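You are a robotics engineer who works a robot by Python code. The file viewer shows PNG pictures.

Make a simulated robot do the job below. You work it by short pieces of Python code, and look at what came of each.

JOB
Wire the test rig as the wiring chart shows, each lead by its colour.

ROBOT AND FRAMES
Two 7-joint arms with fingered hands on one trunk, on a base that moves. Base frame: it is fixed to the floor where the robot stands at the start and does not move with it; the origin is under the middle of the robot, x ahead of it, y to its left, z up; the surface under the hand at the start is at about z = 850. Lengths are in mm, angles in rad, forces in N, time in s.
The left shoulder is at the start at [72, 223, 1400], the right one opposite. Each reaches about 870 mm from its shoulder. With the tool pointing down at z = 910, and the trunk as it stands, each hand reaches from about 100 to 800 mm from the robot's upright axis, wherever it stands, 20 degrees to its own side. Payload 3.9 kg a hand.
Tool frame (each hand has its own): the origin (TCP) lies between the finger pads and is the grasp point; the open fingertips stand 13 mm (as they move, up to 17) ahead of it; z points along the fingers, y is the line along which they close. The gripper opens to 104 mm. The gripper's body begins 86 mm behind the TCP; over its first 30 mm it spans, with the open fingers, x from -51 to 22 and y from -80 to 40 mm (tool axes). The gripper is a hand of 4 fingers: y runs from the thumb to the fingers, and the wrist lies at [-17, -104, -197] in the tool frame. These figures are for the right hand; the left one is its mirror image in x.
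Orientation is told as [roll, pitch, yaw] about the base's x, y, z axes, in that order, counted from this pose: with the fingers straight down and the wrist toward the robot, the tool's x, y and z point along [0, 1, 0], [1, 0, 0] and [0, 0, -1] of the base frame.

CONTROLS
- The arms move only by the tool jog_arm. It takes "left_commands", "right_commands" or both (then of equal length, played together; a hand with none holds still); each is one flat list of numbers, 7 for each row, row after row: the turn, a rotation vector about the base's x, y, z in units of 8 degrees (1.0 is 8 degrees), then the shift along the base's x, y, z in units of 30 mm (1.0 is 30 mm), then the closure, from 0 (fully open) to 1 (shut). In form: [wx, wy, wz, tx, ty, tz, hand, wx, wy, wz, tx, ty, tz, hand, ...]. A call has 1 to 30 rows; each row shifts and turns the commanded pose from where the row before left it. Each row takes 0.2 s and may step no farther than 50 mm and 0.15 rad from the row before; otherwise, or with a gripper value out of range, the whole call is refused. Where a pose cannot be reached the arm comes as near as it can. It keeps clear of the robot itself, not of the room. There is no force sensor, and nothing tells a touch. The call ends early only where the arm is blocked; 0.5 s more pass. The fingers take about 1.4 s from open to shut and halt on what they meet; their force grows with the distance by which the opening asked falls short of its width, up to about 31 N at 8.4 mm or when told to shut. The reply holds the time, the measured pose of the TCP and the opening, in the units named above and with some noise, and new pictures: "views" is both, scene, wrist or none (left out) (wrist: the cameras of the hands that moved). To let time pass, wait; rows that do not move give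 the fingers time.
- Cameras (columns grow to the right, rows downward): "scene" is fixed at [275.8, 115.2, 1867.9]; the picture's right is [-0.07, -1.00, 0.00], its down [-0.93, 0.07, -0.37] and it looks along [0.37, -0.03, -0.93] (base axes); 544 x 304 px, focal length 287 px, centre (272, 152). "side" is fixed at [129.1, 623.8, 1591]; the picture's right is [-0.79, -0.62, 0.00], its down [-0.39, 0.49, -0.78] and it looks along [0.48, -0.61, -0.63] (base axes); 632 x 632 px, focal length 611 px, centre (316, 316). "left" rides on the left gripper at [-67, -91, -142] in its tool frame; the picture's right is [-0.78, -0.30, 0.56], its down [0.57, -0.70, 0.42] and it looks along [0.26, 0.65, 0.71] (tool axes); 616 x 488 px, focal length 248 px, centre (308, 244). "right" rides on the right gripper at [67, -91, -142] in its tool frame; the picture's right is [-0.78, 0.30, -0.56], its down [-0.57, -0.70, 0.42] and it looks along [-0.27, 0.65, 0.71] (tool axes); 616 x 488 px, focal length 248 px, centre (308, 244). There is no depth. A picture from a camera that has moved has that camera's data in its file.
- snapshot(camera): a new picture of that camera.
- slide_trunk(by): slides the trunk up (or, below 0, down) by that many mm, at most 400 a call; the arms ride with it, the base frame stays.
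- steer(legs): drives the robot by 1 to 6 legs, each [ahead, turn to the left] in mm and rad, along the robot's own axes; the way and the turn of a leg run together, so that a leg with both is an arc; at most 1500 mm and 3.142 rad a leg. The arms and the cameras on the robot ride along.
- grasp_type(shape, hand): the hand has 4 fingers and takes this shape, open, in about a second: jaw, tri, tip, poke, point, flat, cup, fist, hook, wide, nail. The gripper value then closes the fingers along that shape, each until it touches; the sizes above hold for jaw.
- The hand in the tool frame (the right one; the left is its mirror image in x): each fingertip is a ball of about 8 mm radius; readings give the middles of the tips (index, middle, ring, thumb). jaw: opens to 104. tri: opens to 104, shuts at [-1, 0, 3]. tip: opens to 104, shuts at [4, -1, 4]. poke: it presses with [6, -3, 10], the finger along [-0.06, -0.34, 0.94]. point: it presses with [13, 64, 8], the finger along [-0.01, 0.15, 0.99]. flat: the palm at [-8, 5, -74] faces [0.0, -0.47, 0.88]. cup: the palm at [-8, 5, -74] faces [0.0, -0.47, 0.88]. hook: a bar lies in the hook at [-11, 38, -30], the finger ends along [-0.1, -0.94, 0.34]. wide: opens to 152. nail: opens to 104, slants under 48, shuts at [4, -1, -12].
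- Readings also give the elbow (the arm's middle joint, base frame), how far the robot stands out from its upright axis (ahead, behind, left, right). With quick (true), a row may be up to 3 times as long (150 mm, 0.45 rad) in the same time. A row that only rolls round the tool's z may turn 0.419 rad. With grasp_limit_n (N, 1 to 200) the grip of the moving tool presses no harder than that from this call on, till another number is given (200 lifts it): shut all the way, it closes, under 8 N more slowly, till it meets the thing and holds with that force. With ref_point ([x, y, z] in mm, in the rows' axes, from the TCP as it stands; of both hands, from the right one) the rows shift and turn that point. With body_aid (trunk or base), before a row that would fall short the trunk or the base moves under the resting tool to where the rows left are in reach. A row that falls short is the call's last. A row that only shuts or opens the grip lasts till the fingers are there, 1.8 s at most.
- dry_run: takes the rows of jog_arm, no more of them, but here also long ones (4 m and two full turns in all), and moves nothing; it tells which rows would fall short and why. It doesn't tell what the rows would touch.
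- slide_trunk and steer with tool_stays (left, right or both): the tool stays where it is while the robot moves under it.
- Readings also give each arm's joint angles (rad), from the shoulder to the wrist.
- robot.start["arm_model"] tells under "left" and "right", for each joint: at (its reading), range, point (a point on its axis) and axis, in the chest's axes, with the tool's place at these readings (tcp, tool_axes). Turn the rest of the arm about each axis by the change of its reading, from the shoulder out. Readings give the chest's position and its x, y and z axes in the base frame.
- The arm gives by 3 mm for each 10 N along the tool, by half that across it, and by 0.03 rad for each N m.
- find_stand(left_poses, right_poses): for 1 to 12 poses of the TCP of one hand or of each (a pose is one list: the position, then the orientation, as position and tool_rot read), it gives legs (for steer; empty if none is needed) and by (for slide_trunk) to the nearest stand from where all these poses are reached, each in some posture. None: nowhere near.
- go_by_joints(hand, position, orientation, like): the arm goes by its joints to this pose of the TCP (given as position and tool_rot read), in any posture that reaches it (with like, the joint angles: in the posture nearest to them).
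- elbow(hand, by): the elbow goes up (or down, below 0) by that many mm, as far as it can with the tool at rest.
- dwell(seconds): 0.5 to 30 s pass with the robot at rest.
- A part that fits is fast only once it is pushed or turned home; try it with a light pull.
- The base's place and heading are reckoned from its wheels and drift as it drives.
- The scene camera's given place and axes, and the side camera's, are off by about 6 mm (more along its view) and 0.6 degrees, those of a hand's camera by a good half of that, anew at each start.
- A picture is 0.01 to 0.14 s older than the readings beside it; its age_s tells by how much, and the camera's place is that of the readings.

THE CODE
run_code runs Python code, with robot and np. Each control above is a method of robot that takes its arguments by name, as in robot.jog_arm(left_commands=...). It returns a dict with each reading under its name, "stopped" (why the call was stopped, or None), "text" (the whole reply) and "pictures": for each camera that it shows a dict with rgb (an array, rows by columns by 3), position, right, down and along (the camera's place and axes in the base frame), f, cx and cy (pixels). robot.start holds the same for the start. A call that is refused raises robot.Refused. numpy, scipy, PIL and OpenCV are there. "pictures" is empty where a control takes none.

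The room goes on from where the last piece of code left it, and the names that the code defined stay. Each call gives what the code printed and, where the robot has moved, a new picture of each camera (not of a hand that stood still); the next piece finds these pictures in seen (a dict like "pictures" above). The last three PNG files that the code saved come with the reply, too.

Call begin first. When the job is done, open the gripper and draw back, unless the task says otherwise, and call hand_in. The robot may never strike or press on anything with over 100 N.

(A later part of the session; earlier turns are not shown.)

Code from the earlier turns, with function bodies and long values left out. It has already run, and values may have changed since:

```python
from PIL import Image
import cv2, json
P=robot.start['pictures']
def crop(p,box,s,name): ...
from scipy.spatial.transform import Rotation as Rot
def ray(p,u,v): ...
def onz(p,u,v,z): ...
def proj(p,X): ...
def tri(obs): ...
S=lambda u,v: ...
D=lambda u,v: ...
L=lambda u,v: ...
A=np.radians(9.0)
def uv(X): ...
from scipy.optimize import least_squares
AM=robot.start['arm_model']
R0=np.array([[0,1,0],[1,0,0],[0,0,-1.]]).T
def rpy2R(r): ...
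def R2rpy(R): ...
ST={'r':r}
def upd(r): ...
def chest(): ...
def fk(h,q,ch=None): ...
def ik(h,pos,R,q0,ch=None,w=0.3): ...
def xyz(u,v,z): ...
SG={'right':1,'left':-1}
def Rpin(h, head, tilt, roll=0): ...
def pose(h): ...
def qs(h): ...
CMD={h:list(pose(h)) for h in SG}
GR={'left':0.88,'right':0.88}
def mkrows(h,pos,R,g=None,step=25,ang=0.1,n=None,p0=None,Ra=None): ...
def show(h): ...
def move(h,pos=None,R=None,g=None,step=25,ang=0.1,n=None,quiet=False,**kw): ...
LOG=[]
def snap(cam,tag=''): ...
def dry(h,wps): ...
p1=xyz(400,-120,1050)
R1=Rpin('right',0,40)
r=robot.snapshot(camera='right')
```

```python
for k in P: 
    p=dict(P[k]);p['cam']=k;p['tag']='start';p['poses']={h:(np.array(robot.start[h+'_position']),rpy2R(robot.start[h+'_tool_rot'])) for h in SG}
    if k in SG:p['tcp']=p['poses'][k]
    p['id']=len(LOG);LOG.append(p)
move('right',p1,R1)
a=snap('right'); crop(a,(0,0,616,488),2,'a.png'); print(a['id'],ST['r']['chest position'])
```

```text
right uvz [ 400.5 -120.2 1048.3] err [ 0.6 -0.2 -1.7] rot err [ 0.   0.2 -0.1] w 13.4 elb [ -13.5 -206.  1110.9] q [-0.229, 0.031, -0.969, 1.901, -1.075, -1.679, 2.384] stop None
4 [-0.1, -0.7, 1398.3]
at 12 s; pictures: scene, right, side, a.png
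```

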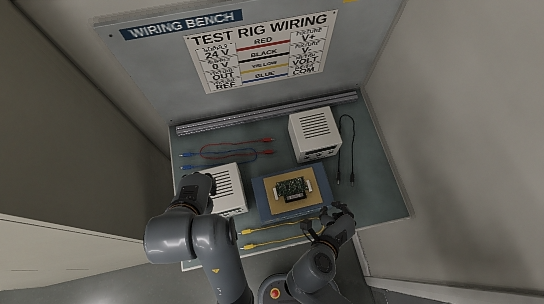

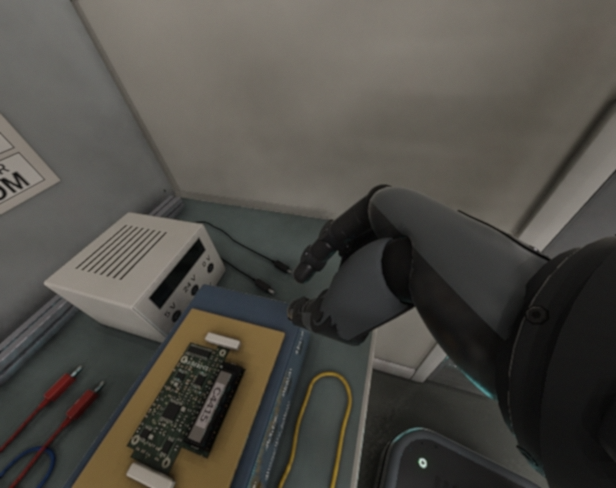

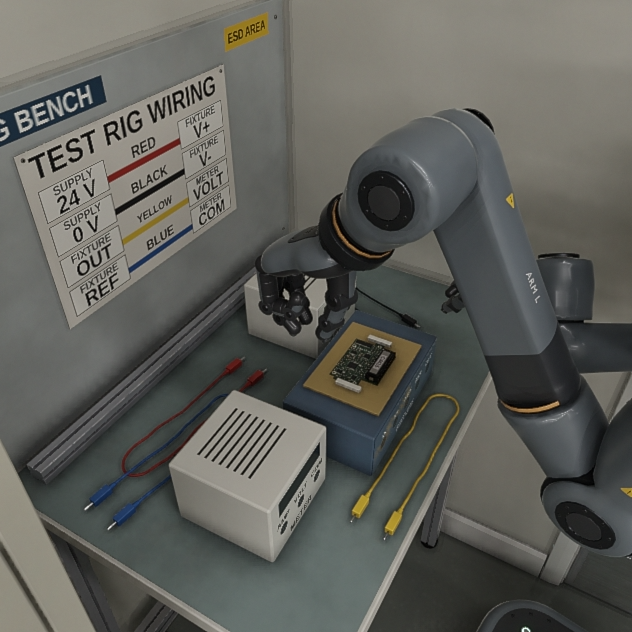

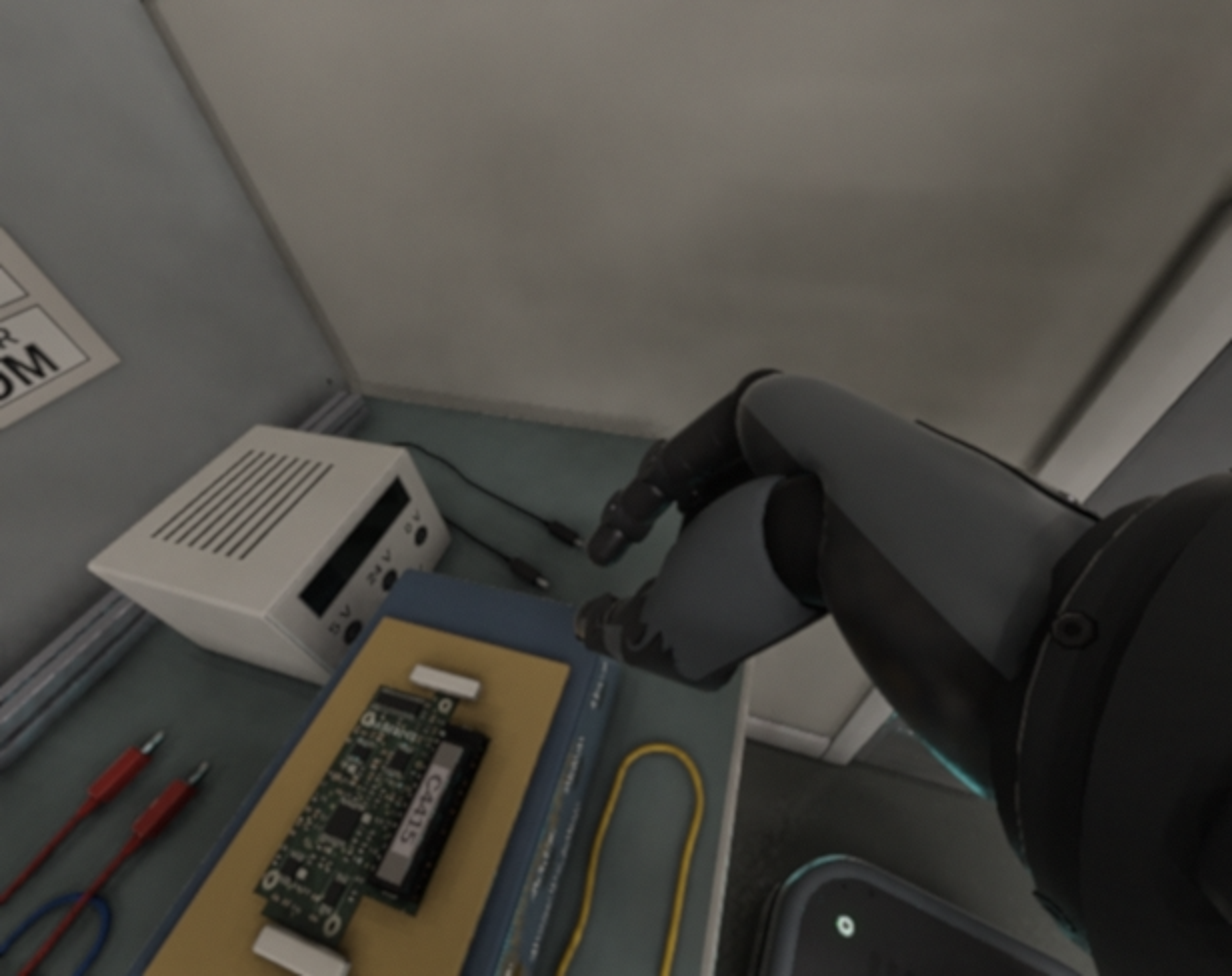

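```python
R2=Rpin('right',80,0,-15); print(R2)
print(Rpin('right',80,0,15))
for rl in (-15,15):
    R2=Rpin('right',80,0,rl);p2=xyz(360,-150,930)
    print(rl,'cam',uv(p2+R2@[67,-91,-142]),'wrist',uv(p2+R2@[-17,-104,-197]))
    q,e=ik('right',p2,R2,qs('right')); print(q.round(2).tolist(),e,uv(fk('right',q)[2][3]))
```

```text
[[ 0.   1.   0.3]
 [ 1.  -0.  -0. ]
 [ 0.   0.3 -1. ]]
[[ 0.   1.  -0.3]
 [ 1.  -0.   0. ]
 [-0.  -0.3 -1. ]]
-15 cam [ 248.9  -62.4 1043.6] wrist [ 207.9 -140.4 1093.4]
[-0.11, 0.71, -1.12, 2.0, -0.76, -1.08, 1.54] 0.006048007532111284 [ -11.9 -395.6 1162.5]
15 cam [ 321.3  -75.1 1090.7] wrist [ 308.3 -158.2 1147.2]
[0.03, 0.59, -0.93, 2.08, 0.02, -1.41, 1.07] 0.0013709844190311882 [  36.9 -375.8 1145.8]
at 12 s; pictures: none, as the robot has not moved
```

```python
def plan(h,wps,n=6):
    q=qs(h);p0,Ra=CMD[h]
    for pos,R in wps:
        w=Rot.from_matrix(R@Ra.T).as_rotvec()
        for i in range(1,n+1):
            q,e=ik(h,p0+(pos-p0)*i/n,Rot.from_rotvec(w*i/n).as_matrix()@Ra,q)
        pts=fk(h,q)[2]; print(h,'q',q.round(2).tolist(),'e',round(e,1),'elb',uv(pts[3]),'wrist',uv(pts[5]),'cam',uv(pos+R@[67*SG[h],-91,-142]))
        p0,Ra=pos,R
    dry(h,wps)
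p1=xyz(480,-290,1050);R1=Rpin('right',0,40)
plan('right',[(p1,R1)])
p2=xyz(360,70,940);R2=Rpin('left',-85,0,15)
plan('left',[(xyz(370,150,1060),Rpin('left',-85,0,5)),(p2,R2)])
```

```text
right q [-0.11, 0.21, -0.55, 1.96, -0.74, -1.45, 2.19] e 0.0 elb [  18.2 -276.  1111.6] wrist [ 340.8 -185.5 1189.7] cam [ 440.  -199.  1201.8]
every row is in reach
right fingertips at the last pose, as now bent (base frame): [[530.0, -224.0, 1052.0], [482.0, -216.0, 1079.0], [462.0, -215.0, 1072.0], [519.0, -197.0, 1048.0]]
left q [-0.91, -0.38, -0.6, 2.49, -0.63, -1.02, 0.06] e 4.2 elb [ -87.1   92.8 1204.3] wrist [ 249.9  151.7 1244.8] cam [ 273.2   74.3 1193.5]
left q [-1.06, -0.38, -0.55, 1.98, -1.2, -0.32, 0.77] e 0.0 elb [-110.6   89.6 1229.6] wrist [ 207.4   73.5 1102.9] cam [ 241.7   -7.6 1053.6]
left hand would fall short: row 1, 2, 3, 4 (row 1: the arm would meet the robot's body; short by 78.0 mm and 0.122 rad; another posture of the arm reaches the last pose; with body_aid the robot looks for a place from which the rows are in reach)
left fingertips at the last pose, as now bent (base frame): [[360.0, 121.0, 940.0], [355.0, 139.0, 940.0], [317.0, 149.0, 990.0], [330.0, 122.0, 934.0]]
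at 12 s; pictures: scene, side
```

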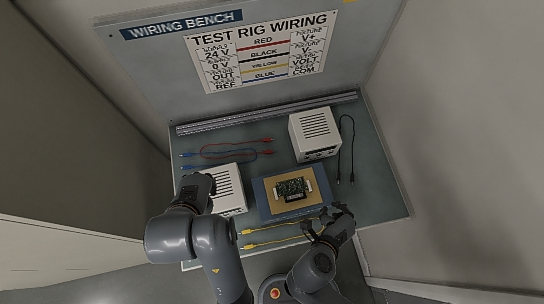

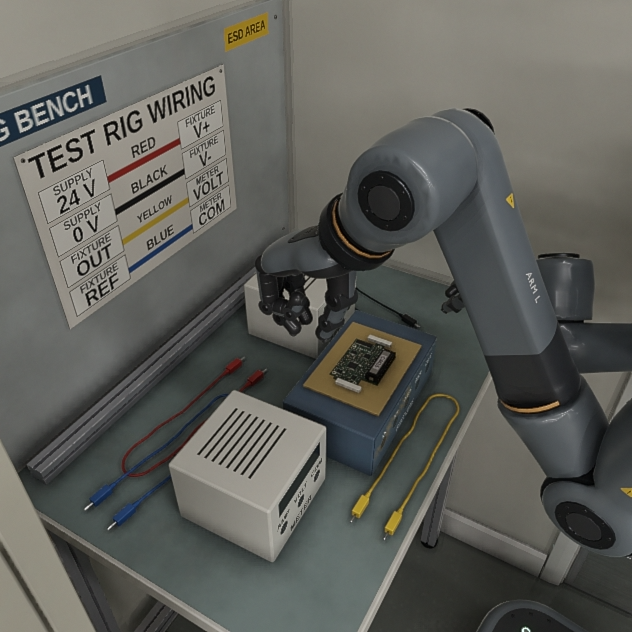

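```python
move('right',p1,R1)
move('left',xyz(480,200,1060),Rpin('left',-90,0,0))
r=upd(robot.elbow(hand='left',by=40)); show('left')
plan('left',[(xyz(370,120,1030),Rpin('left',-85,0,5)),(p2,R2)])
```

```text
right uvz [ 480.7 -291.9 1051.8] err [ 0.9 -1.8  1.8] rot err [ 0.2  0.4 -0. ] w 13.4 elb [  27.5 -302.6 1116.7] q [-0.077, 0.295, -0.583, 1.972, -0.668, -1.496, 2.239] stop None
left uvz [ 479.   198.9 1057.6] err [-0.8 -1.2 -2.4] rot err [ 0.   0.1 -0.2] w 13.0 elb [  60.3  280.5 1121.8] q [-0.267, 0.246, -0.178, 2.328, -0.026, -1.417, 0.368] stop None
left uvz [ 479.   199.3 1057.6] err [-0.9 -0.8 -2.4] rot err [ 0.2  0.1 -0.2] w 13.0 elb [  82.   379.6 1165.6] q [-0.262, 0.632, -0.274, 2.356, 0.117, -1.351, 0.702] stop None
left q [-0.53, 0.52, -0.7, 2.44, -0.55, -1.27, 1.0] e 0.0 elb [ -12.3  347.2 1167.6] wrist [ 247.8  126.2 1216.7] cam [ 273.2   44.3 1163.5]
left q [-0.53, 0.45, -0.84, 2.03, -1.01, -1.01, 1.41] e 0.0 elb [ -19.   325.2 1159. ] wrist [ 207.4   73.5 1102.9] cam [ 241.7   -7.6 1053.6]
every row is in reach
left fingertips at the last pose, as now bent (base frame): [[360.0, 121.0, 940.0], [355.0, 139.0, 940.0], [317.0, 149.0, 990.0], [331.0, 122.0, 934.0]]
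at 17 s; pictures: scene, right, left, side
```

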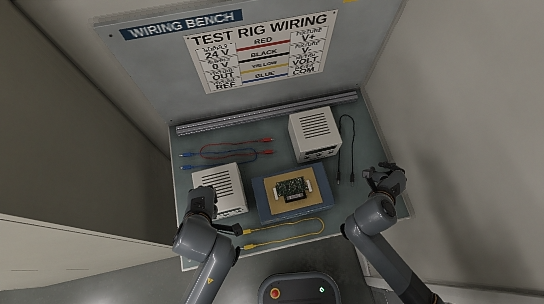

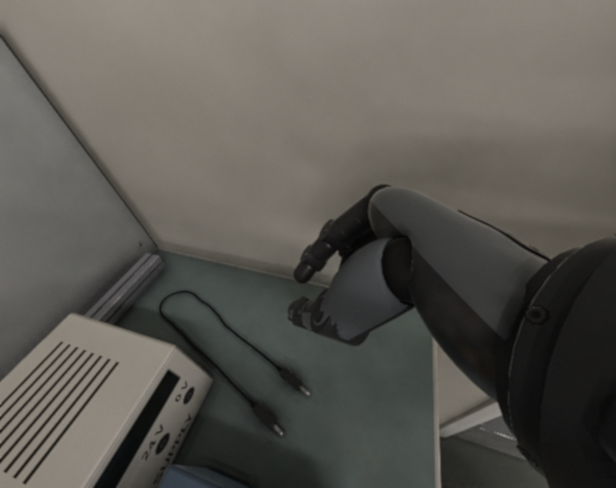

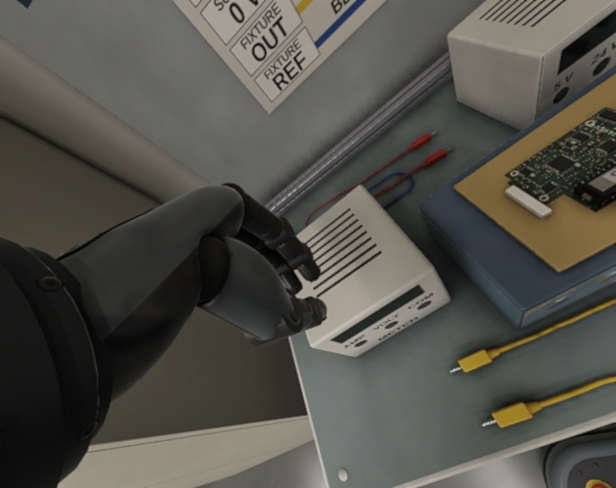

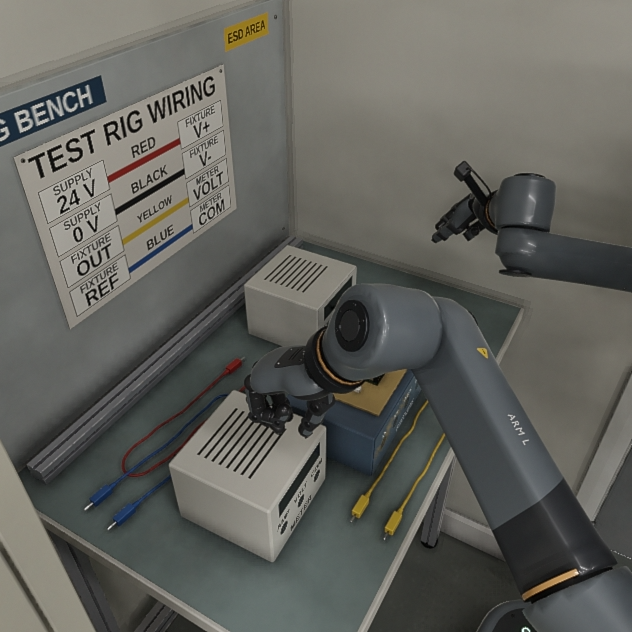

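```python
a=snap('right');b=snap('left');print(a['id'],b['id'])
move('left',xyz(370,120,1030),Rpin('left',-85,0,5)); b=snap('left');print(b['id'])
move('left',p2,R2); c=snap('left');print(c['id'])
crop(b,(0,0,616,488),2,'a.png');crop(c,(200,60,616,488),3,'b.png')
```

```text
5 6
left uvz [ 369.8  119.8 1030.6] err [-0.2 -0.2  0.6] rot err [ 0.  -0.  -0.1] w 13.0 elb [ -15.8  346.5 1167.5] q [-0.538, 0.515, -0.7, 2.433, -0.562, -1.265, 0.997] stop None
7
left uvz [359.   70.8 939.4] err [-1.1  0.6 -0.6] rot err [ 0.3  0.1 -0.2] w 13.0 elb [ -25.5  322.4 1162.6] q [-0.548, 0.429, -0.824, 2.019, -1.025, -0.986, 1.405] stop None
8
at 20 s; pictures: scene, left, side, a.png, b.png
```

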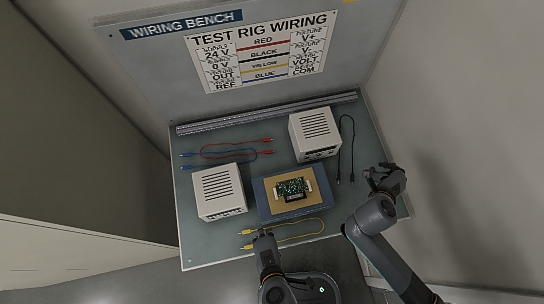

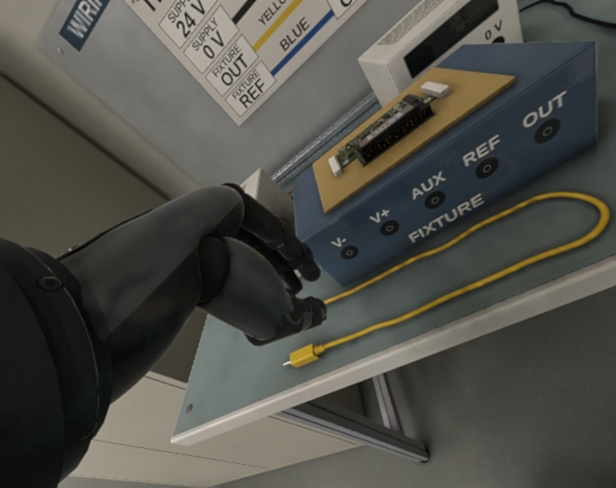

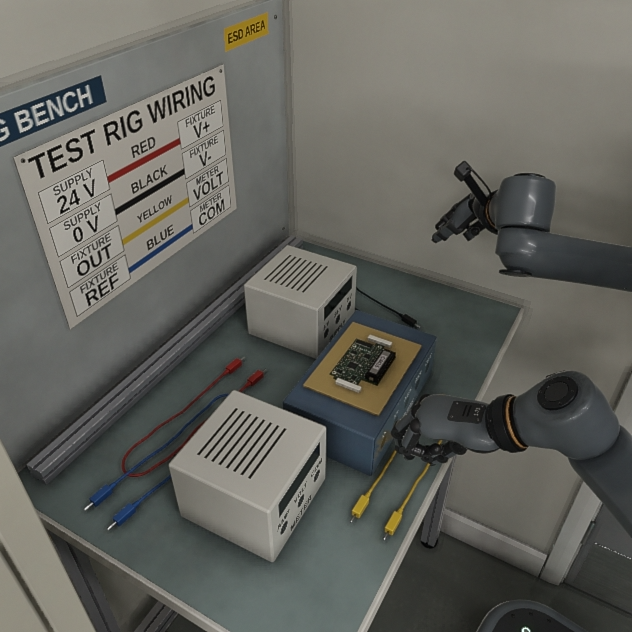

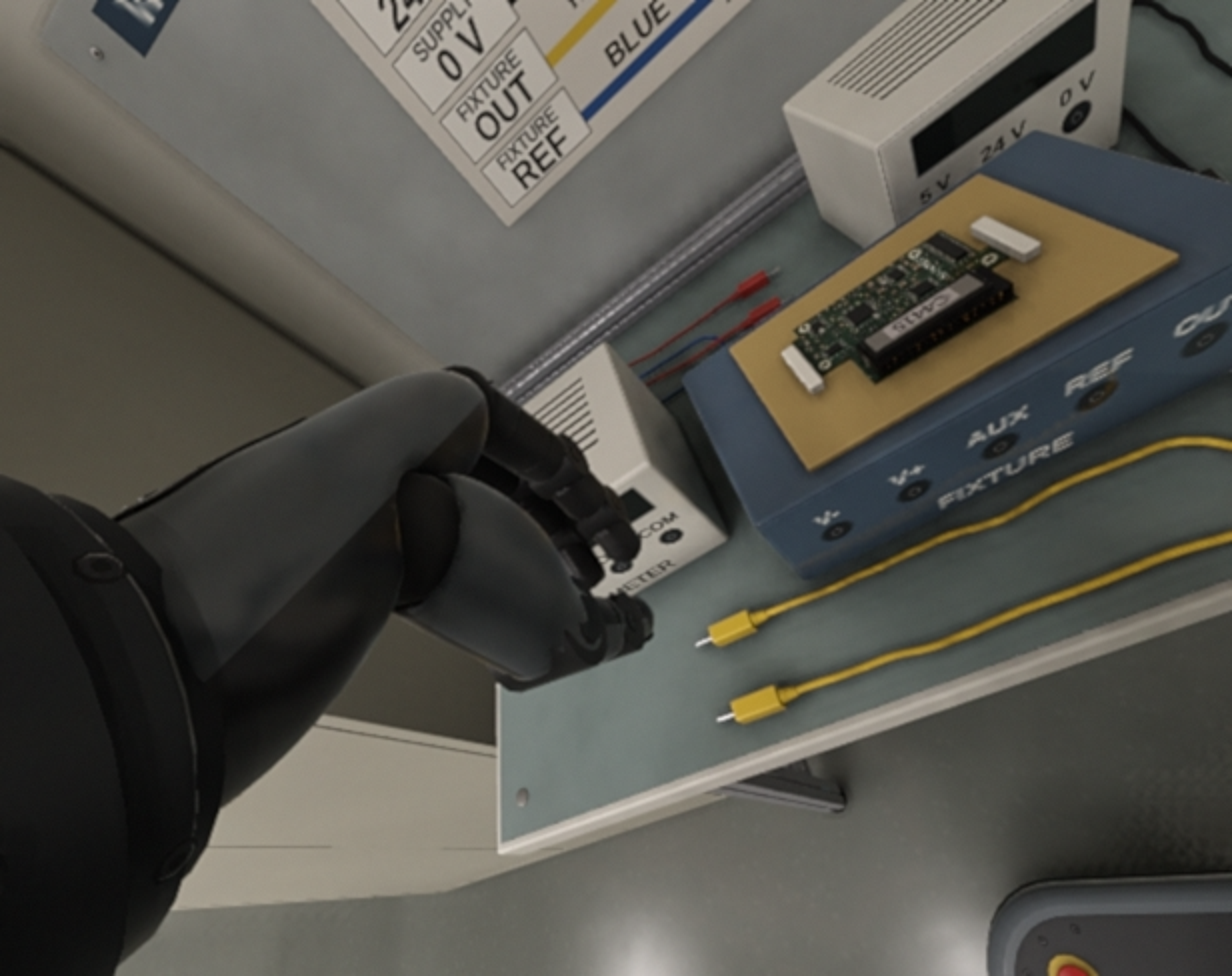

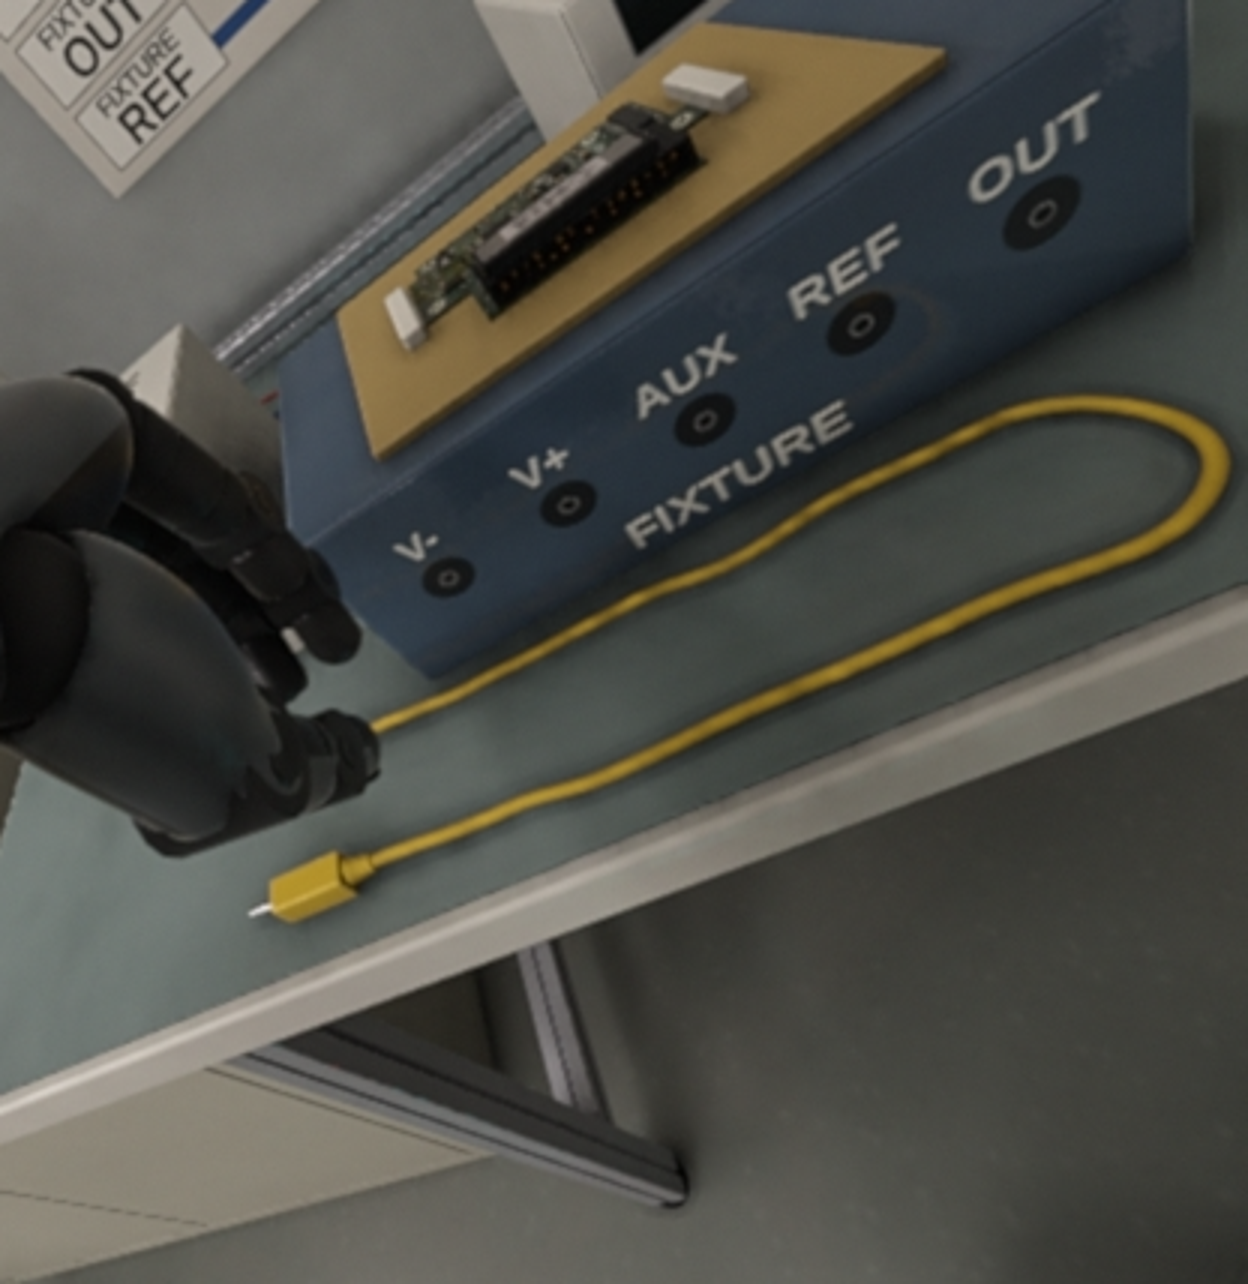

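```python
ids=[]
for (u,v,z,hd,tl,rl) in [(365,130,930,-70,0,15),(400,200,930,-45,15,10),(410,260,950,-10,45,0),(380,200,1000,-30,30,0)]:
    move('left',xyz(u,v,z),Rpin('left',hd,tl,rl)); ids.append(snap('left')['id'])
for (u,v,z,hd,tl,rl) in [(580,-290,1020,0,40,0),(540,-300,960,30,30,0),(520,-280,960,60,15,-10)]:
    move('right',xyz(u,v,z),Rpin('right',hd,tl,rl)); ids.append(snap('right')['id'])
print(ids)
def sheet(ids,name,cols=2):
    ims=[np.pad(LOG[i]['rgb'][:488,:616],((0,max(0,488-LOG[i]['rgb'].shape[0])),(0,max(0,616-LOG[i]['rgb'].shape[1])),(0,0))) for i in ids]
    while len(ims)%cols: ims.append(np.zeros_like(ims[0]))
    Image.fromarray(np.vstack([np.hstack(ims[i:i+cols]) for i in range(0,len(ims),cols)])).save(name)
sheet(ids[:4],'a.png');sheet(ids[4:],'b.png')
```

```text
left uvz [363.9 131.  930.5] err [-1.3  0.8  0.5] rot err [-0.2 -0.   0.2] w 13.0 elb [ -37.9  312.  1167.1] q [-0.606, 0.389, -0.721, 2.007, -1.045, -1.077, 1.541] stop None
left uvz [398.1 199.  929.6] err [-1.7 -1.3 -0.4] rot err [-0.2  0.   0.1] w 13.0 elb [ -48.6  300.6 1164.3] q [-0.634, 0.321, -0.504, 2.016, -0.885, -1.031, 1.791] stop None
left uvz [409.3 259.7 950.2] err [-0.7 -0.4  0.2] rot err [0.2 0.  0.2] w 13.0 elb [ -76.8  271.3 1173. ] q [-0.738, 0.204, -0.349, 1.967, -1.084, -0.911, 2.595] stop None
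left uvz [ 380.5  197.8 1000.6] err [ 0.9 -2.1  0.6] rot err [-0.1 -0.   0.2] w 13.0 elb [ -79.6  307.9 1187.6] q [-0.773, 0.356, -0.508, 2.293, -0.794, -1.093, 2.018] stop None
right uvz [ 580.4 -290.6 1021.5] err [ 0.5 -0.5  1.5] rot err [ 0.1  0.3 -0.1] w 13.4 elb [ 116.3 -290.9 1123.5] q [0.206, 0.22, -0.55, 1.573, -0.588, -1.398, 2.309] stop None
right uvz [ 542.  -300.8  959.6] err [ 2.1 -0.5 -0.4] rot err [-0.  -0.2  0.2] w 13.4 elb [  56.9 -360.2 1139.2] q [0.058, 0.499, -0.586, 1.71, -0.276, -1.033, 1.906] stop None
right uvz [ 530.6 -287.8  959.8] err [0. 0. 0.] rot err [0. 0. 0.] w 13.4 elb [  51.9 -379.9 1150.7] q [0.063, 0.579, -0.649, 1.752, -0.255, -0.988, 1.752] stop stopped in row 4 (right hand): the arm was blocked; the commanded pose is now the measured one
Traceback (most recent call last):
  File "code12", line 6, in <module>
    move('right',xyz(u,v,z),Rpin('right',hd,tl,rl)); ids.append(snap('right')['id'])
    ~~~~^^^^^^^^^^^^^^^^^^^^^^^^^^^^^^^^^^^^^^^^^^^
  File "code5", line 51, in move
    CMD[h]=list(pose(h)); show(h); raise RuntimeError('stopped: '+r['text'][:600])
                                   ^^^^^^^^^^^^^^^^^^^^^^^^^^^^^^^^^^^^^^^^^^^^^^^
RuntimeError: stopped: time: 30.0
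left_position: [343.9, 257.8, 999.0]
left_tool_rot: [-0.525, 0.004, 1.207]
left_grip_width: 13.0
left_shape: tri
left_fingertips: [[-8.7, 13.6, 4.3], [11.0, 14.7, 3.8], [29.9, -6.3, -53.1], [0.6, -14.9, 3.2]]
left_joint angles: [-0.775, 0.356, -0.506, 2.292, -0.794, -1.089, 2.019]
left_elbow: [-127.6, 287.6, 1191.8]
right_position: [569.1, -201.3, 959.8]
right_tool_rot: [0.424, -0.084, -0.682]
right_grip_width: 13.4
right_shape: tip
right_fingertips: [[7.9, 13.2, 3.9], [-11.2, -3.9, -46.3], [-30.6, -6.7, -54.5], [-0.1, -15.1, 3.0]]
right_joint angles: [0.063, 0.579, -0.649, 1.752, -
at 30 s; pictures: scene, right, left, side
```

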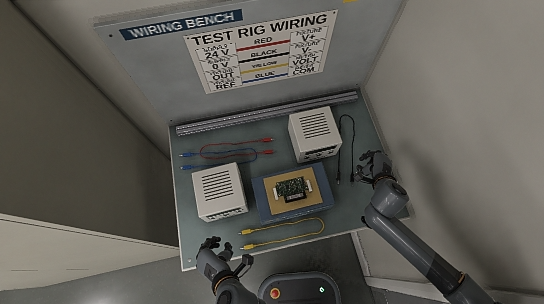

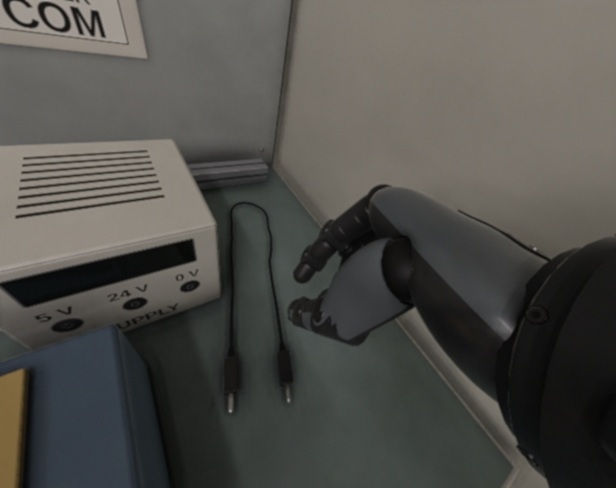

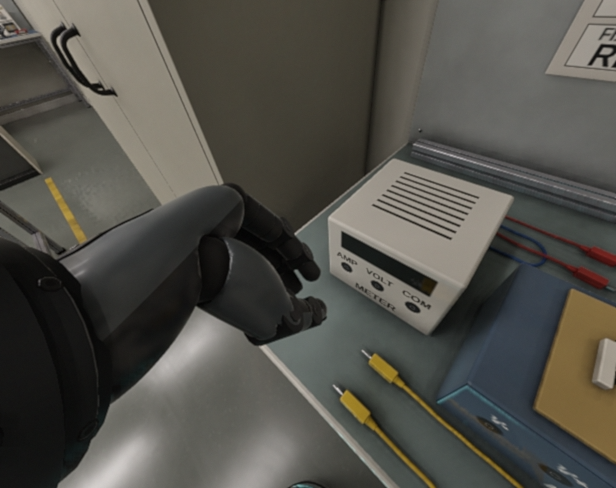

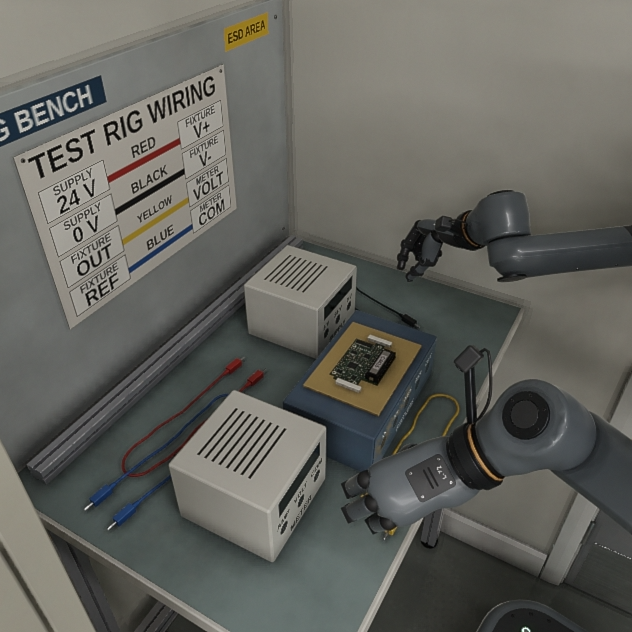

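```python
print(ST['r']['text'])
ids.append(snap('right')['id'])
r=upd(robot.elbow(hand='right',by=-30)); show('right'); print(r['stands out'])
def sheet(ids,name,cols=2):
    ims=[np.pad(LOG[i]['rgb'][:488,:616],((0,max(0,488-LOG[i]['rgb'].shape[0])),(0,max(0,616-LOG[i]['rgb'].shape[1])),(0,0))) for i in ids]
    while len(ims)%cols: ims.append(np.zeros_like(ims[0]))
    Image.fromarray(np.vstack([np.hstack(ims[i:i+cols]) for i in range(0,len(ims),cols)])).save(name)
print(ids)
sheet(ids[:4],'a.png');sheet(ids[4:],'b.png')
```

```text
time: 30.0
left_position: [343.9, 257.8, 999.0]
left_tool_rot: [-0.525, 0.004, 1.207]
left_grip_width: 13.0
left_shape: tri
left_fingertips: [[-8.7, 13.6, 4.3], [11.0, 14.7, 3.8], [29.9, -6.3, -53.1], [0.6, -14.9, 3.2]]
left_joint angles: [-0.775, 0.356, -0.506, 2.292, -0.794, -1.089, 2.019]
left_elbow: [-127.6, 287.6, 1191.8]
right_position: [569.1, -201.3, 959.8]
right_tool_rot: [0.424, -0.084, -0.682]
right_grip_width: 13.4
right_shape: tip
right_fingertips: [[7.9, 13.2, 3.9], [-11.2, -3.9, -46.3], [-30.6, -6.7, -54.5], [-0.1, -15.1, 3.0]]
right_joint angles: [0.063, 0.579, -0.649, 1.752, -0.255, -0.988, 1.752]
right_elbow: [110.7, -367.1, 1150.7]
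right joints allow a turn about the tool's z of: [2.618, -6.283]
trunk travel left (down, up): [-852.0, 88.0]
robot x, y, heading: [0.4, -3.0, 0.003]
stands out: [603.0, 235.0, 357.0, 443.0]
chest position: [-1.9, 2.2, 1400.4]
chest axes: [[1.0, -0.0002, 0.0008], [0.0002, 1.0, -0.0019], [-0.0008, 0.0019, 1.0]]
stopped in row 4 (right hand): the arm was blocked; the commanded pose is now the measured one
right uvz [ 531.6 -290.8  958.8] err [ 1.5 -2.8 -1. ] rot err [0.1 0.1 0.1] w 13.4 elb [  38.1 -315.2 1122.2] q [-0.033, 0.332, -0.454, 1.735, -0.328, -0.955, 1.484] stop None
[604.0, 235.0, 354.0, 378.0]
[9, 10, 11, 12, 13, 14, 15]
at 31 s; pictures: scene, side, a.png, b.png
```

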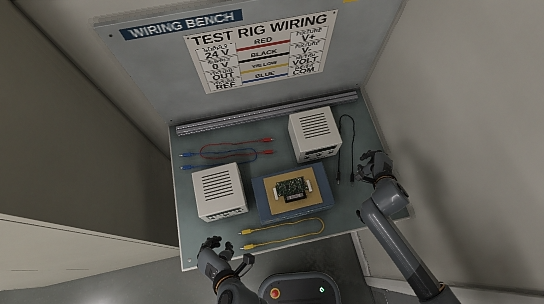

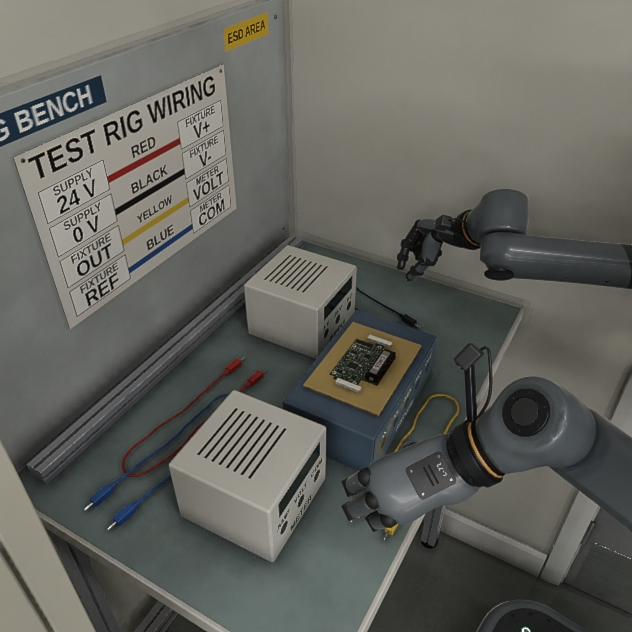

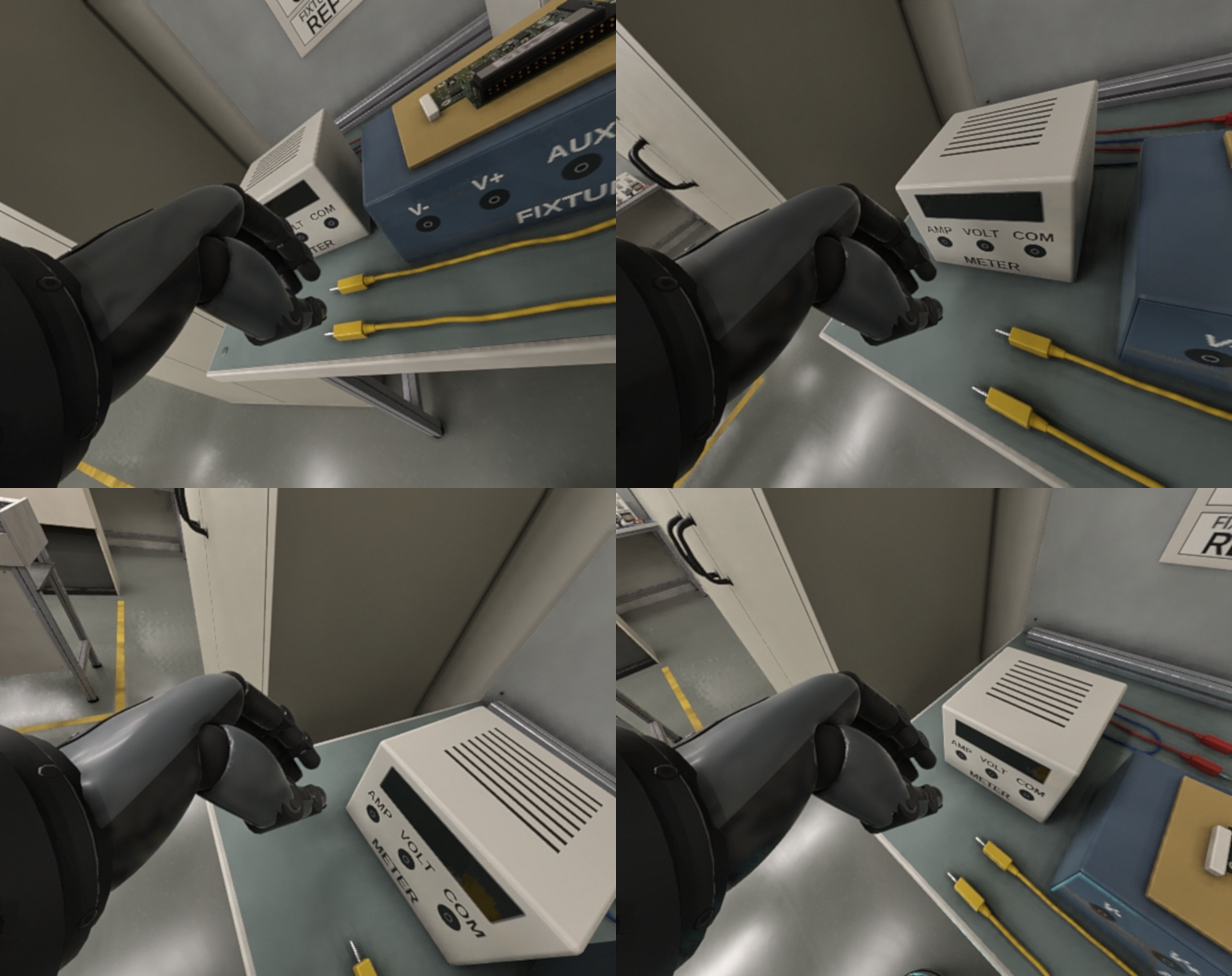

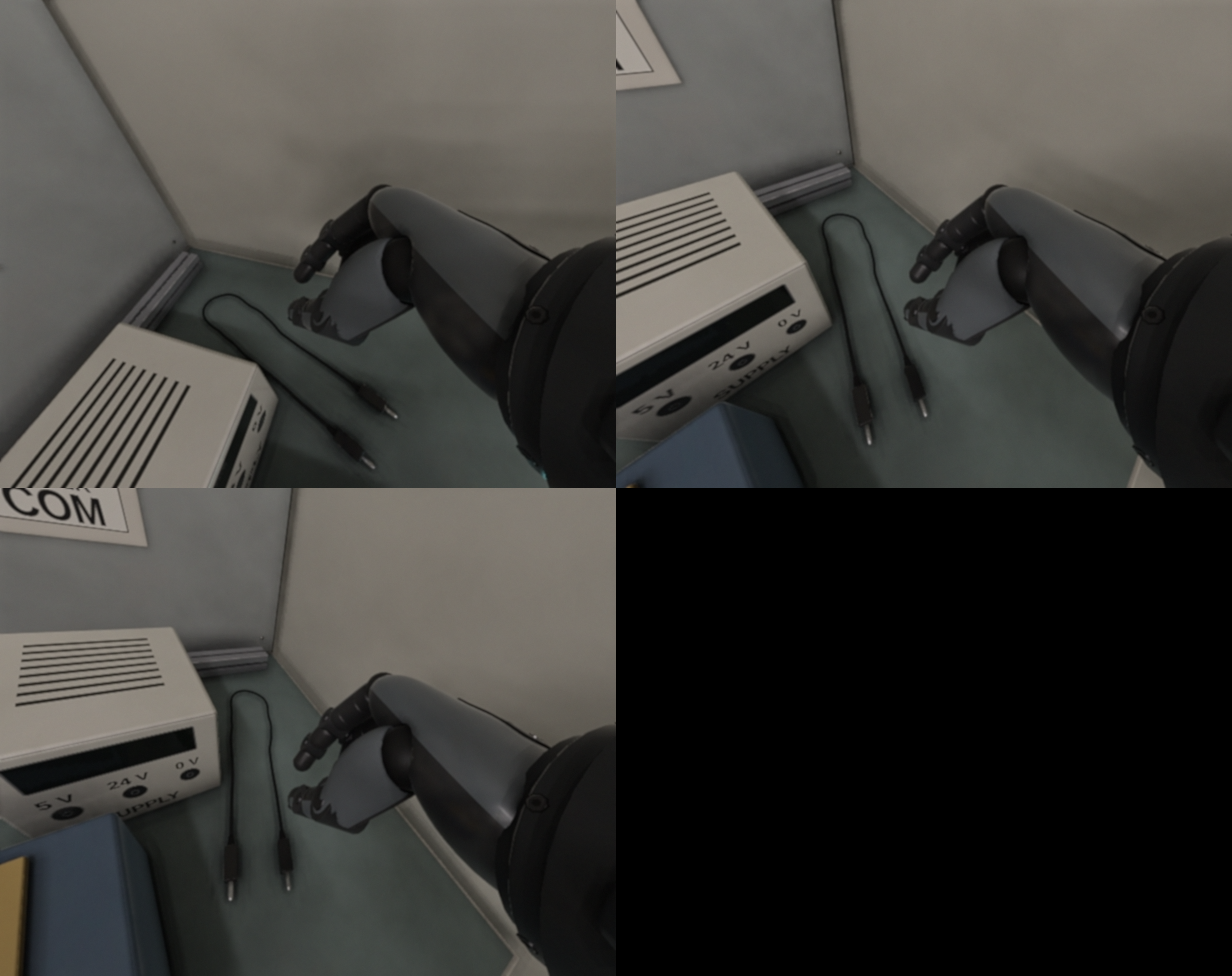

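```python
for p in LOG:
    Rc=np.array([p['right'],p['down'],p['along']]).T
    if p['cam'] in SG:
        t,R=p['tcp']; print(p['id'],p['cam'],R.T@(p['position']-t),np.round(R.T@Rc,4).T.ravel().tolist())
OBS={
'V-':[(8,349.3,252.7),(9,428,224),(7,418,265.5),(10,594,358)],
'V+':[(8,389.3,227.7),(9,493.5,199.5),(7,457,245.5)],
'AUX':[(8,435,199.7),(9,582,166.5),(7,500,222.5)],
'REF':[(8,487,167.7),(7,549,197)],
'OUT':[(8,547.5,130.7),(7,602.5,169)],
'AMP':[(10,329,241),(11,374,326),(12,346,267),(6,361,343)],
'VOLT':[(10,369.5,245.5),(11,406,371),(12,376.5,285.5),(6,392,325)],
'COM':[(10,419,250.5),(11,449.5,430),(12,412.5,307),(6,425,305),(9,331,222),(7,335.5,268)],
'5V':[(14,59,405),(15,68,325),(4,176,315.5)],
'24V':[(14,127,362),(15,136,303),(5,163,443)],
'0V':[(14,180,326),(15,191,286),(5,188,395),(4,210.5,267.5),(7,538,58)],
'fix_tbr':[(14,108,402),(15,117,325),(4,203,286),(7,519,65),(5,170,464)],
'sup_tfr':[(14,188,263),(15,216,224),(4,203,223),(5,175,346),(13,256,363)],
}
for n,o in OBS.items():
    X,e=tri([(LOG[i],u,v) for i,u,v in o]); print(n,uv(X),e)
```

```text
1 right [  64.9  -90.9 -143. ] [-0.7757, 0.2946, -0.5582, -0.5724, -0.701, 0.4255, -0.266, 0.6496, 0.7123]
2 left [ -67.9  -90.8 -142. ] [-0.7747, -0.2973, 0.5581, 0.5735, -0.7017, 0.4224, 0.2661, 0.6474, 0.7142]
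4 right [  67.2  -90.9 -144.2] [-0.7762, 0.295, -0.5573, -0.5712, -0.703, 0.4234, -0.2668, 0.647, 0.7143]
5 right [  68.3  -89.4 -142.3] [-0.7752, 0.2969, -0.5576, -0.5736, -0.7008, 0.4243, -0.2648, 0.6487, 0.7134]
6 left [ -68.1  -90.4 -142.3] [-0.7748, -0.2981, 0.5576, 0.5743, -0.7004, 0.4236, 0.2643, 0.6484, 0.7139]
7 left [ -68.8  -91.6 -141.3] [-0.777, -0.2941, 0.5566, 0.5708, -0.7021, 0.4258, 0.2656, 0.6485, 0.7134]
8 left [ -68.9  -91.4 -140.7] [-0.7763, -0.2951, 0.557, 0.5722, -0.7005, 0.4264, 0.2643, 0.6498, 0.7127]
9 left [ -68.3  -90.3 -141.4] [-0.7763, -0.2956, 0.5567, 0.5724, -0.7006, 0.4261, 0.2641, 0.6495, 0.713]
10 left [ -67.6  -89.9 -141.3] [-0.7756, -0.2965, 0.5571, 0.5733, -0.7002, 0.4255, 0.264, 0.6495, 0.713]
11 left [ -67.4  -91.9 -141.5] [-0.7744, -0.2965, 0.559, 0.5737, -0.7017, 0.4225, 0.2669, 0.6479, 0.7135]
12 left [ -67.4  -90.7 -141.2] [-0.7756, -0.2995, 0.5558, 0.5736, -0.7018, 0.4223, 0.2636, 0.6463, 0.7161]
13 right [  65.4  -88.5 -143.4] [-0.7763, 0.2989, -0.5552, -0.5733, -0.7009, 0.4243, -0.2622, 0.6476, 0.7154]
14 right [  65.2  -92.2 -144.5] [-0.7768, 0.294, -0.5569, -0.5711, -0.7017, 0.426, -0.2655, 0.6489, 0.713]
15 right [  65.4  -91.4 -141.9] [-0.7753, 0.2966, -0.5575, -0.573, -0.7018, 0.4235, -0.2657, 0.6477, 0.714]
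V- [427.4  47.9 890.9] [array([-0.9,  1.3]), array([1.2, 1.2]), array([-0.6,  0.4]), array([ 5.3, -2.5])]
V+ [427.1   2.3 892.5] [array([-1.2,  0.7]), array([ 3. , -0.4]), array([-0.6, -0.3])]
AUX [428.6 -43.4 891.3] [array([-0.9,  0.5]), array([ 3. , -0.3]), array([-0.7, -0.2])]
REF [427.7 -88.8 892.2] [array([ 0.1, -0.1]), array([-0.1,  0.1])]
OUT [ 428.6 -134.1  891.2] [array([-0.2,  0.2]), array([ 0.2, -0.1])]
AMP [479.8 234.4 891.6] [array([1.8, 0.9]), array([ 2. , -1.1]), array([ 0.2, -0.3]), array([-0.4,  2.5])]
VOLT [481.3 190.1 889.9] [array([1.8, 1.2]), array([ 2.8, -0.8]), array([-0.2, -0.1]), array([-0.8,  2.1])]
COM [481.  144.3 894. ] [array([ 2.8, -0.4]), array([ 5. , -0.4]), array([-0.1, -0.6]), array([-0.2,  2. ]), array([0.4, 1.7]), array([-0.5,  0.9])]
5V [ 613.6 -131.7  887.6] [array([ 1.1, -0.6]), array([-1. ,  0.5]), array([-0.1, -0.1])]
24V [ 609.  -178.3  895.4] [array([ 0.3, -0.5]), array([-0.9,  0.3]), array([ 0.4, -0.3])]
0V [ 614.3 -221.5  889.5] [array([ 0.2, -0.5]), array([-2. , -0.6]), array([-0.4,  0.6]), array([-1.2, -0.7]), array([3.3, 0.9])]
fix_tbr [ 575.5 -169.4  927.2] [array([-0.7, -2.4]), array([-3.4, -0.2]), array([-0.2, -2.1]), array([1.9, 2.6]), array([-0.3,  1.7])]
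sup_tfr [ 614.9 -250.7  961.3] [array([ 2.2, -1.8]), array([ 0.1, -0.5]), array([-0.2,  0.1]), array([0.1, 0. ]), array([-0.4,  2.9])]
at 31 s; pictures: none, as the robot has not moved
```

```python
cm={4:('right',400,-120,1050,0,40,0),5:('right',480,-290,1050,0,40,0),6:('left',480,200,1060,-90,0,0),7:('left',370,120,1030,-85,0,5),8:('left',360,70,940,-85,0,15),9:('left',365,130,930,-70,0,15),10:('left',400,200,930,-45,15,10),11:('left',410,260,950,-10,45,0),12:('left',380,200,1000,-30,30,0),13:('right',580,-290,1020,0,40,0),14:('right',540,-300,960,30,30,0)}
for i,(h,u,v,z,a,b,c) in cm.items():
    p=LOG[i];t=xyz(u,v,z);R=Rpin(h,a,b,c);Rc=np.array([p['right'],p['down'],p['along']]).T
    print(i,h,R.T@(p['position']-t),np.round(R.T@Rc,4).T.ravel().tolist())
for k in range(3):
    a=snap('right'); print(a['position'],a['along'].round(4).tolist(),a['age_s'])
for k in range(2):
    a=snap('side'); print(a['id'],a['position'],a['along'].round(4).tolist(),a['age_s'])
    a=snap('scene'); print(a['id'],a['position'],a['along'].round(4).tolist(),a['age_s'])
```

```text
4 right [  67.2  -90.5 -142.3] [-0.7744, 0.2938, -0.5605, -0.5718, -0.7039, 0.4211, -0.2708, 0.6466, 0.7132]
5 right [  68.8  -89.2 -143.9] [-0.7736, 0.2974, -0.5595, -0.5744, -0.702, 0.4211, -0.2675, 0.6471, 0.7138]
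6 left [ -68.9  -91.4 -139.9] [-0.7719, -0.3024, 0.5593, 0.5785, -0.6989, 0.4205, 0.2638, 0.648, 0.7144]
7 left [ -68.7  -92.1 -141.9] [-0.7764, -0.2955, 0.5567, 0.5723, -0.7004, 0.4265, 0.2639, 0.6497, 0.7129]
8 left [ -68.1  -92.7 -140.1] [-0.7729, -0.2983, 0.5601, 0.5768, -0.698, 0.4243, 0.2644, 0.651, 0.7115]
9 left [ -66.9  -90.4 -142.4] [-0.779, -0.2937, 0.5538, 0.5685, -0.7035, 0.4266, 0.2643, 0.6472, 0.715]
10 left [ -67.2  -91.6 -141.7] [-0.7769, -0.2951, 0.556, 0.5709, -0.7027, 0.4247, 0.2654, 0.6474, 0.7144]
11 left [ -67.1  -93.  -141.7] [-0.7741, -0.2945, 0.5605, 0.574, -0.6998, 0.4251, 0.267, 0.6508, 0.7108]
12 left [ -69.4  -92.2 -140.9] [-0.7769, -0.296, 0.5558, 0.5708, -0.7036, 0.4232, 0.2657, 0.6461, 0.7156]
13 right [  67.6  -87.7 -144.1] [-0.7741, 0.2975, -0.5589, -0.5739, -0.7025, 0.4209, -0.2673, 0.6465, 0.7145]
14 right [  65.5  -90.8 -143.6] [-0.777, 0.2968, -0.5551, -0.5726, -0.6995, 0.4274, -0.2614, 0.65, 0.7135]
[ 491.8 -136.5 1108.5] [0.5813, -0.4055, -0.7055] 0.033
[ 491.8 -136.5 1108.5] [0.5813, -0.4055, -0.7055] 0.033
[ 491.8 -136.5 1108.5] [0.5813, -0.4055, -0.7055] 0.033
19 [ 129.1  623.8 1591. ] [0.4796, -0.6128, -0.6281] 0.026
20 [ 275.8  115.2 1867.9] [0.3711, -0.0271, -0.9282] 0.024
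21 [ 129.1  623.8 1591. ] [0.4796, -0.6128, -0.6281] 0.026
22 [ 275.8  115.2 1867.9] [0.3711, -0.0271, -0.9282] 0.024
at 31 s; pictures: none, as the robot has not moved
```

```python
from scipy.sparse import lil_matrix
RB=np.array([[np.cos(A),-np.sin(A),0],[np.sin(A),np.cos(A),0],[0,0,1.]])  # bench -> base
def orth(M):
    U,_,V=np.linalg.svd(M);return U@V
MN={'right':(np.array([67,-91,-142.]),orth(np.array([[-0.7757,0.2963,-0.5573],[-0.5725,-0.7016,0.4244],[-0.2652,0.6483,0.7138]]).T))}
MN['left']=(np.array([-67,-91,-142.]),orth(np.array([[-0.7757,-0.2963,0.5573],[0.5725,-0.7016,0.4244],[0.2652,0.6483,0.7138]]).T))
rv=lambda w:Rot.from_rotvec(w).as_matrix()
lg=lambda R:Rot.from_matrix(R).as_rotvec()
def given(p): return np.array(p['position'],float),orth(np.array([p['right'],p['down'],p['along']]).T)
def toolprior(p):
    # mean of the tool pose from the camera file and from the reading, in bench frame
    t,R=given(p);m,M=MN[p['cam']];R1=R@M.T;t1=t-R1@m;t2,R2=p['tcp']
    return RB.T@((t1+t2)/2),RB.T@rv(lg(R2@R1.T)/2)@R1
MC={k:np.zeros(6) for k in ('left','right','side','scene')}
def camof(p,mc=None,d=None):
    mc=MC[p['cam']] if mc is None else mc; d=p.get('d',np.zeros(6)) if d is None else d
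    if p['cam'] in SG:
        if 'tp' not in p: p['tp']=toolprior(p)
        t,R=p['tp']; t=t+d[:3];R=rv(d[3:])@R; m,M=MN[p['cam']]
        return t+R@(m+mc[:3]),R@rv(mc[3:])@M
    t,R=given(p); return RB.T@t+mc[:3]+d[:3],rv(d[3:])@rv(mc[3:])@RB.T@R
def toolof(p):
    camof(p);t,R=p['tp'];d=p.get('d',np.zeros(6));return t+d[:3],rv(d[3:])@R
OFF=0.5  # pixel index i covers [i,i+1)
def pj(p,X,c=None):
    t,R=c or camof(p); Y=(np.array(X,float)-t)@R
    return np.stack([p['cx']+p['f']*Y[...,0]/Y[...,2],p['cy']+p['f']*Y[...,1]/Y[...,2]],-1)
def ry(p,u,v):
    t,R=camof(p);d=R@[(u-p['cx'])/p['f'],(v-p['cy'])/p['f'],1];return t,d/np.linalg.norm(d)
def onp(p,u,v,ax,val):
    o,d=ry(p,u,v);return o+d*(val-o[ax])/d[ax]
def tri3(obs):
    Am=np.zeros((3,3));b=np.zeros(3)
    for p,u,v in obs:
        o,d=ry(p,u,v);M=np.eye(3)-np.outer(d,d);Am+=M;b+=M@o
    X=np.linalg.solve(Am,b)
    X=least_squares(lambda X:np.concatenate([pj(p,X)-[u,v] for p,u,v in obs]),X).x
    return X,[np.round(pj(p,X)-[u,v],1).tolist() for p,u,v in obs]
def gray(p):
    if 'g' not in p: p['g']=cv2.cvtColor(p['rgb'],cv2.COLOR_RGB2GRAY).astype(np.float32)
    return p['g']
def rect(p,C,e1,e2,h1,h2,res,col=False):
    a=np.arange(-round(h1/res),round(h1/res)+1)*res;b=np.arange(-round(h2/res),round(h2/res)+1)*res
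    X=np.array(C)+a[None,:,None]*np.array(e1)+b[:,None,None]*np.array(e2)
    U=(pj(p,X)-OFF).astype(np.float32)
    return cv2.remap(p['rgb'] if col else gray(p),U[...,0],U[...,1],cv2.INTER_CUBIC,borderValue=0),U
FR=(np.array([0,-1.,0]),np.array([0,0,-1.]));TP=(np.array([0,-1.,0]),np.array([-1.,0,0]))
ims=[]
for i,C in [(8,(428,-43,890)),(9,(428,-43,890)),(10,(481,190,900)),(11,(481,190,900)),(14,(612,-177,900)),(15,(612,-177,900)),(3,(890,0,1130)),(0,(890,0,1130))]:
    big=C[2]>1000
    ims.append(rect(LOG[i],C,*FR,280 if big else 140,140 if big else 70,0.8 if big else .4,True)[0])
Image.fromarray(np.vstack([np.hstack(ims[i:i+2]) for i in range(0,8,2)])).save('a.png')
print([ (p['id'],p['cam']) for p in LOG[:4]])
print(tri3([(LOG[3],70,328),(LOG[2],282,182),(LOG[0],207,94)]),tri3([(LOG[3],236,208),(LOG[1],326,158),(LOG[0],323,72)]),tri3([(LOG[3],224,64),(LOG[1],420,56),(LOG[0],338,10)]))
```

```text
[(0, 'scene'), (1, 'right'), (2, 'left'), (3, 'side')]
(array([ 881.4,  166.9, 1010.8]), [[-1.1, -1.4], [1.7, 0.6], [-0.6, 2.1]]) (array([ 876.9, -251.9, 1009.1]), [[-1.4, -0.8], [1.4, 0.9], [-1.0, 2.8]]) (array([ 877.2, -253.2, 1277.6]), [[-2.5, -0.3], [2.1, 0.5], [0.2, 3.7]])
at 31 s; pictures: a.png
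```

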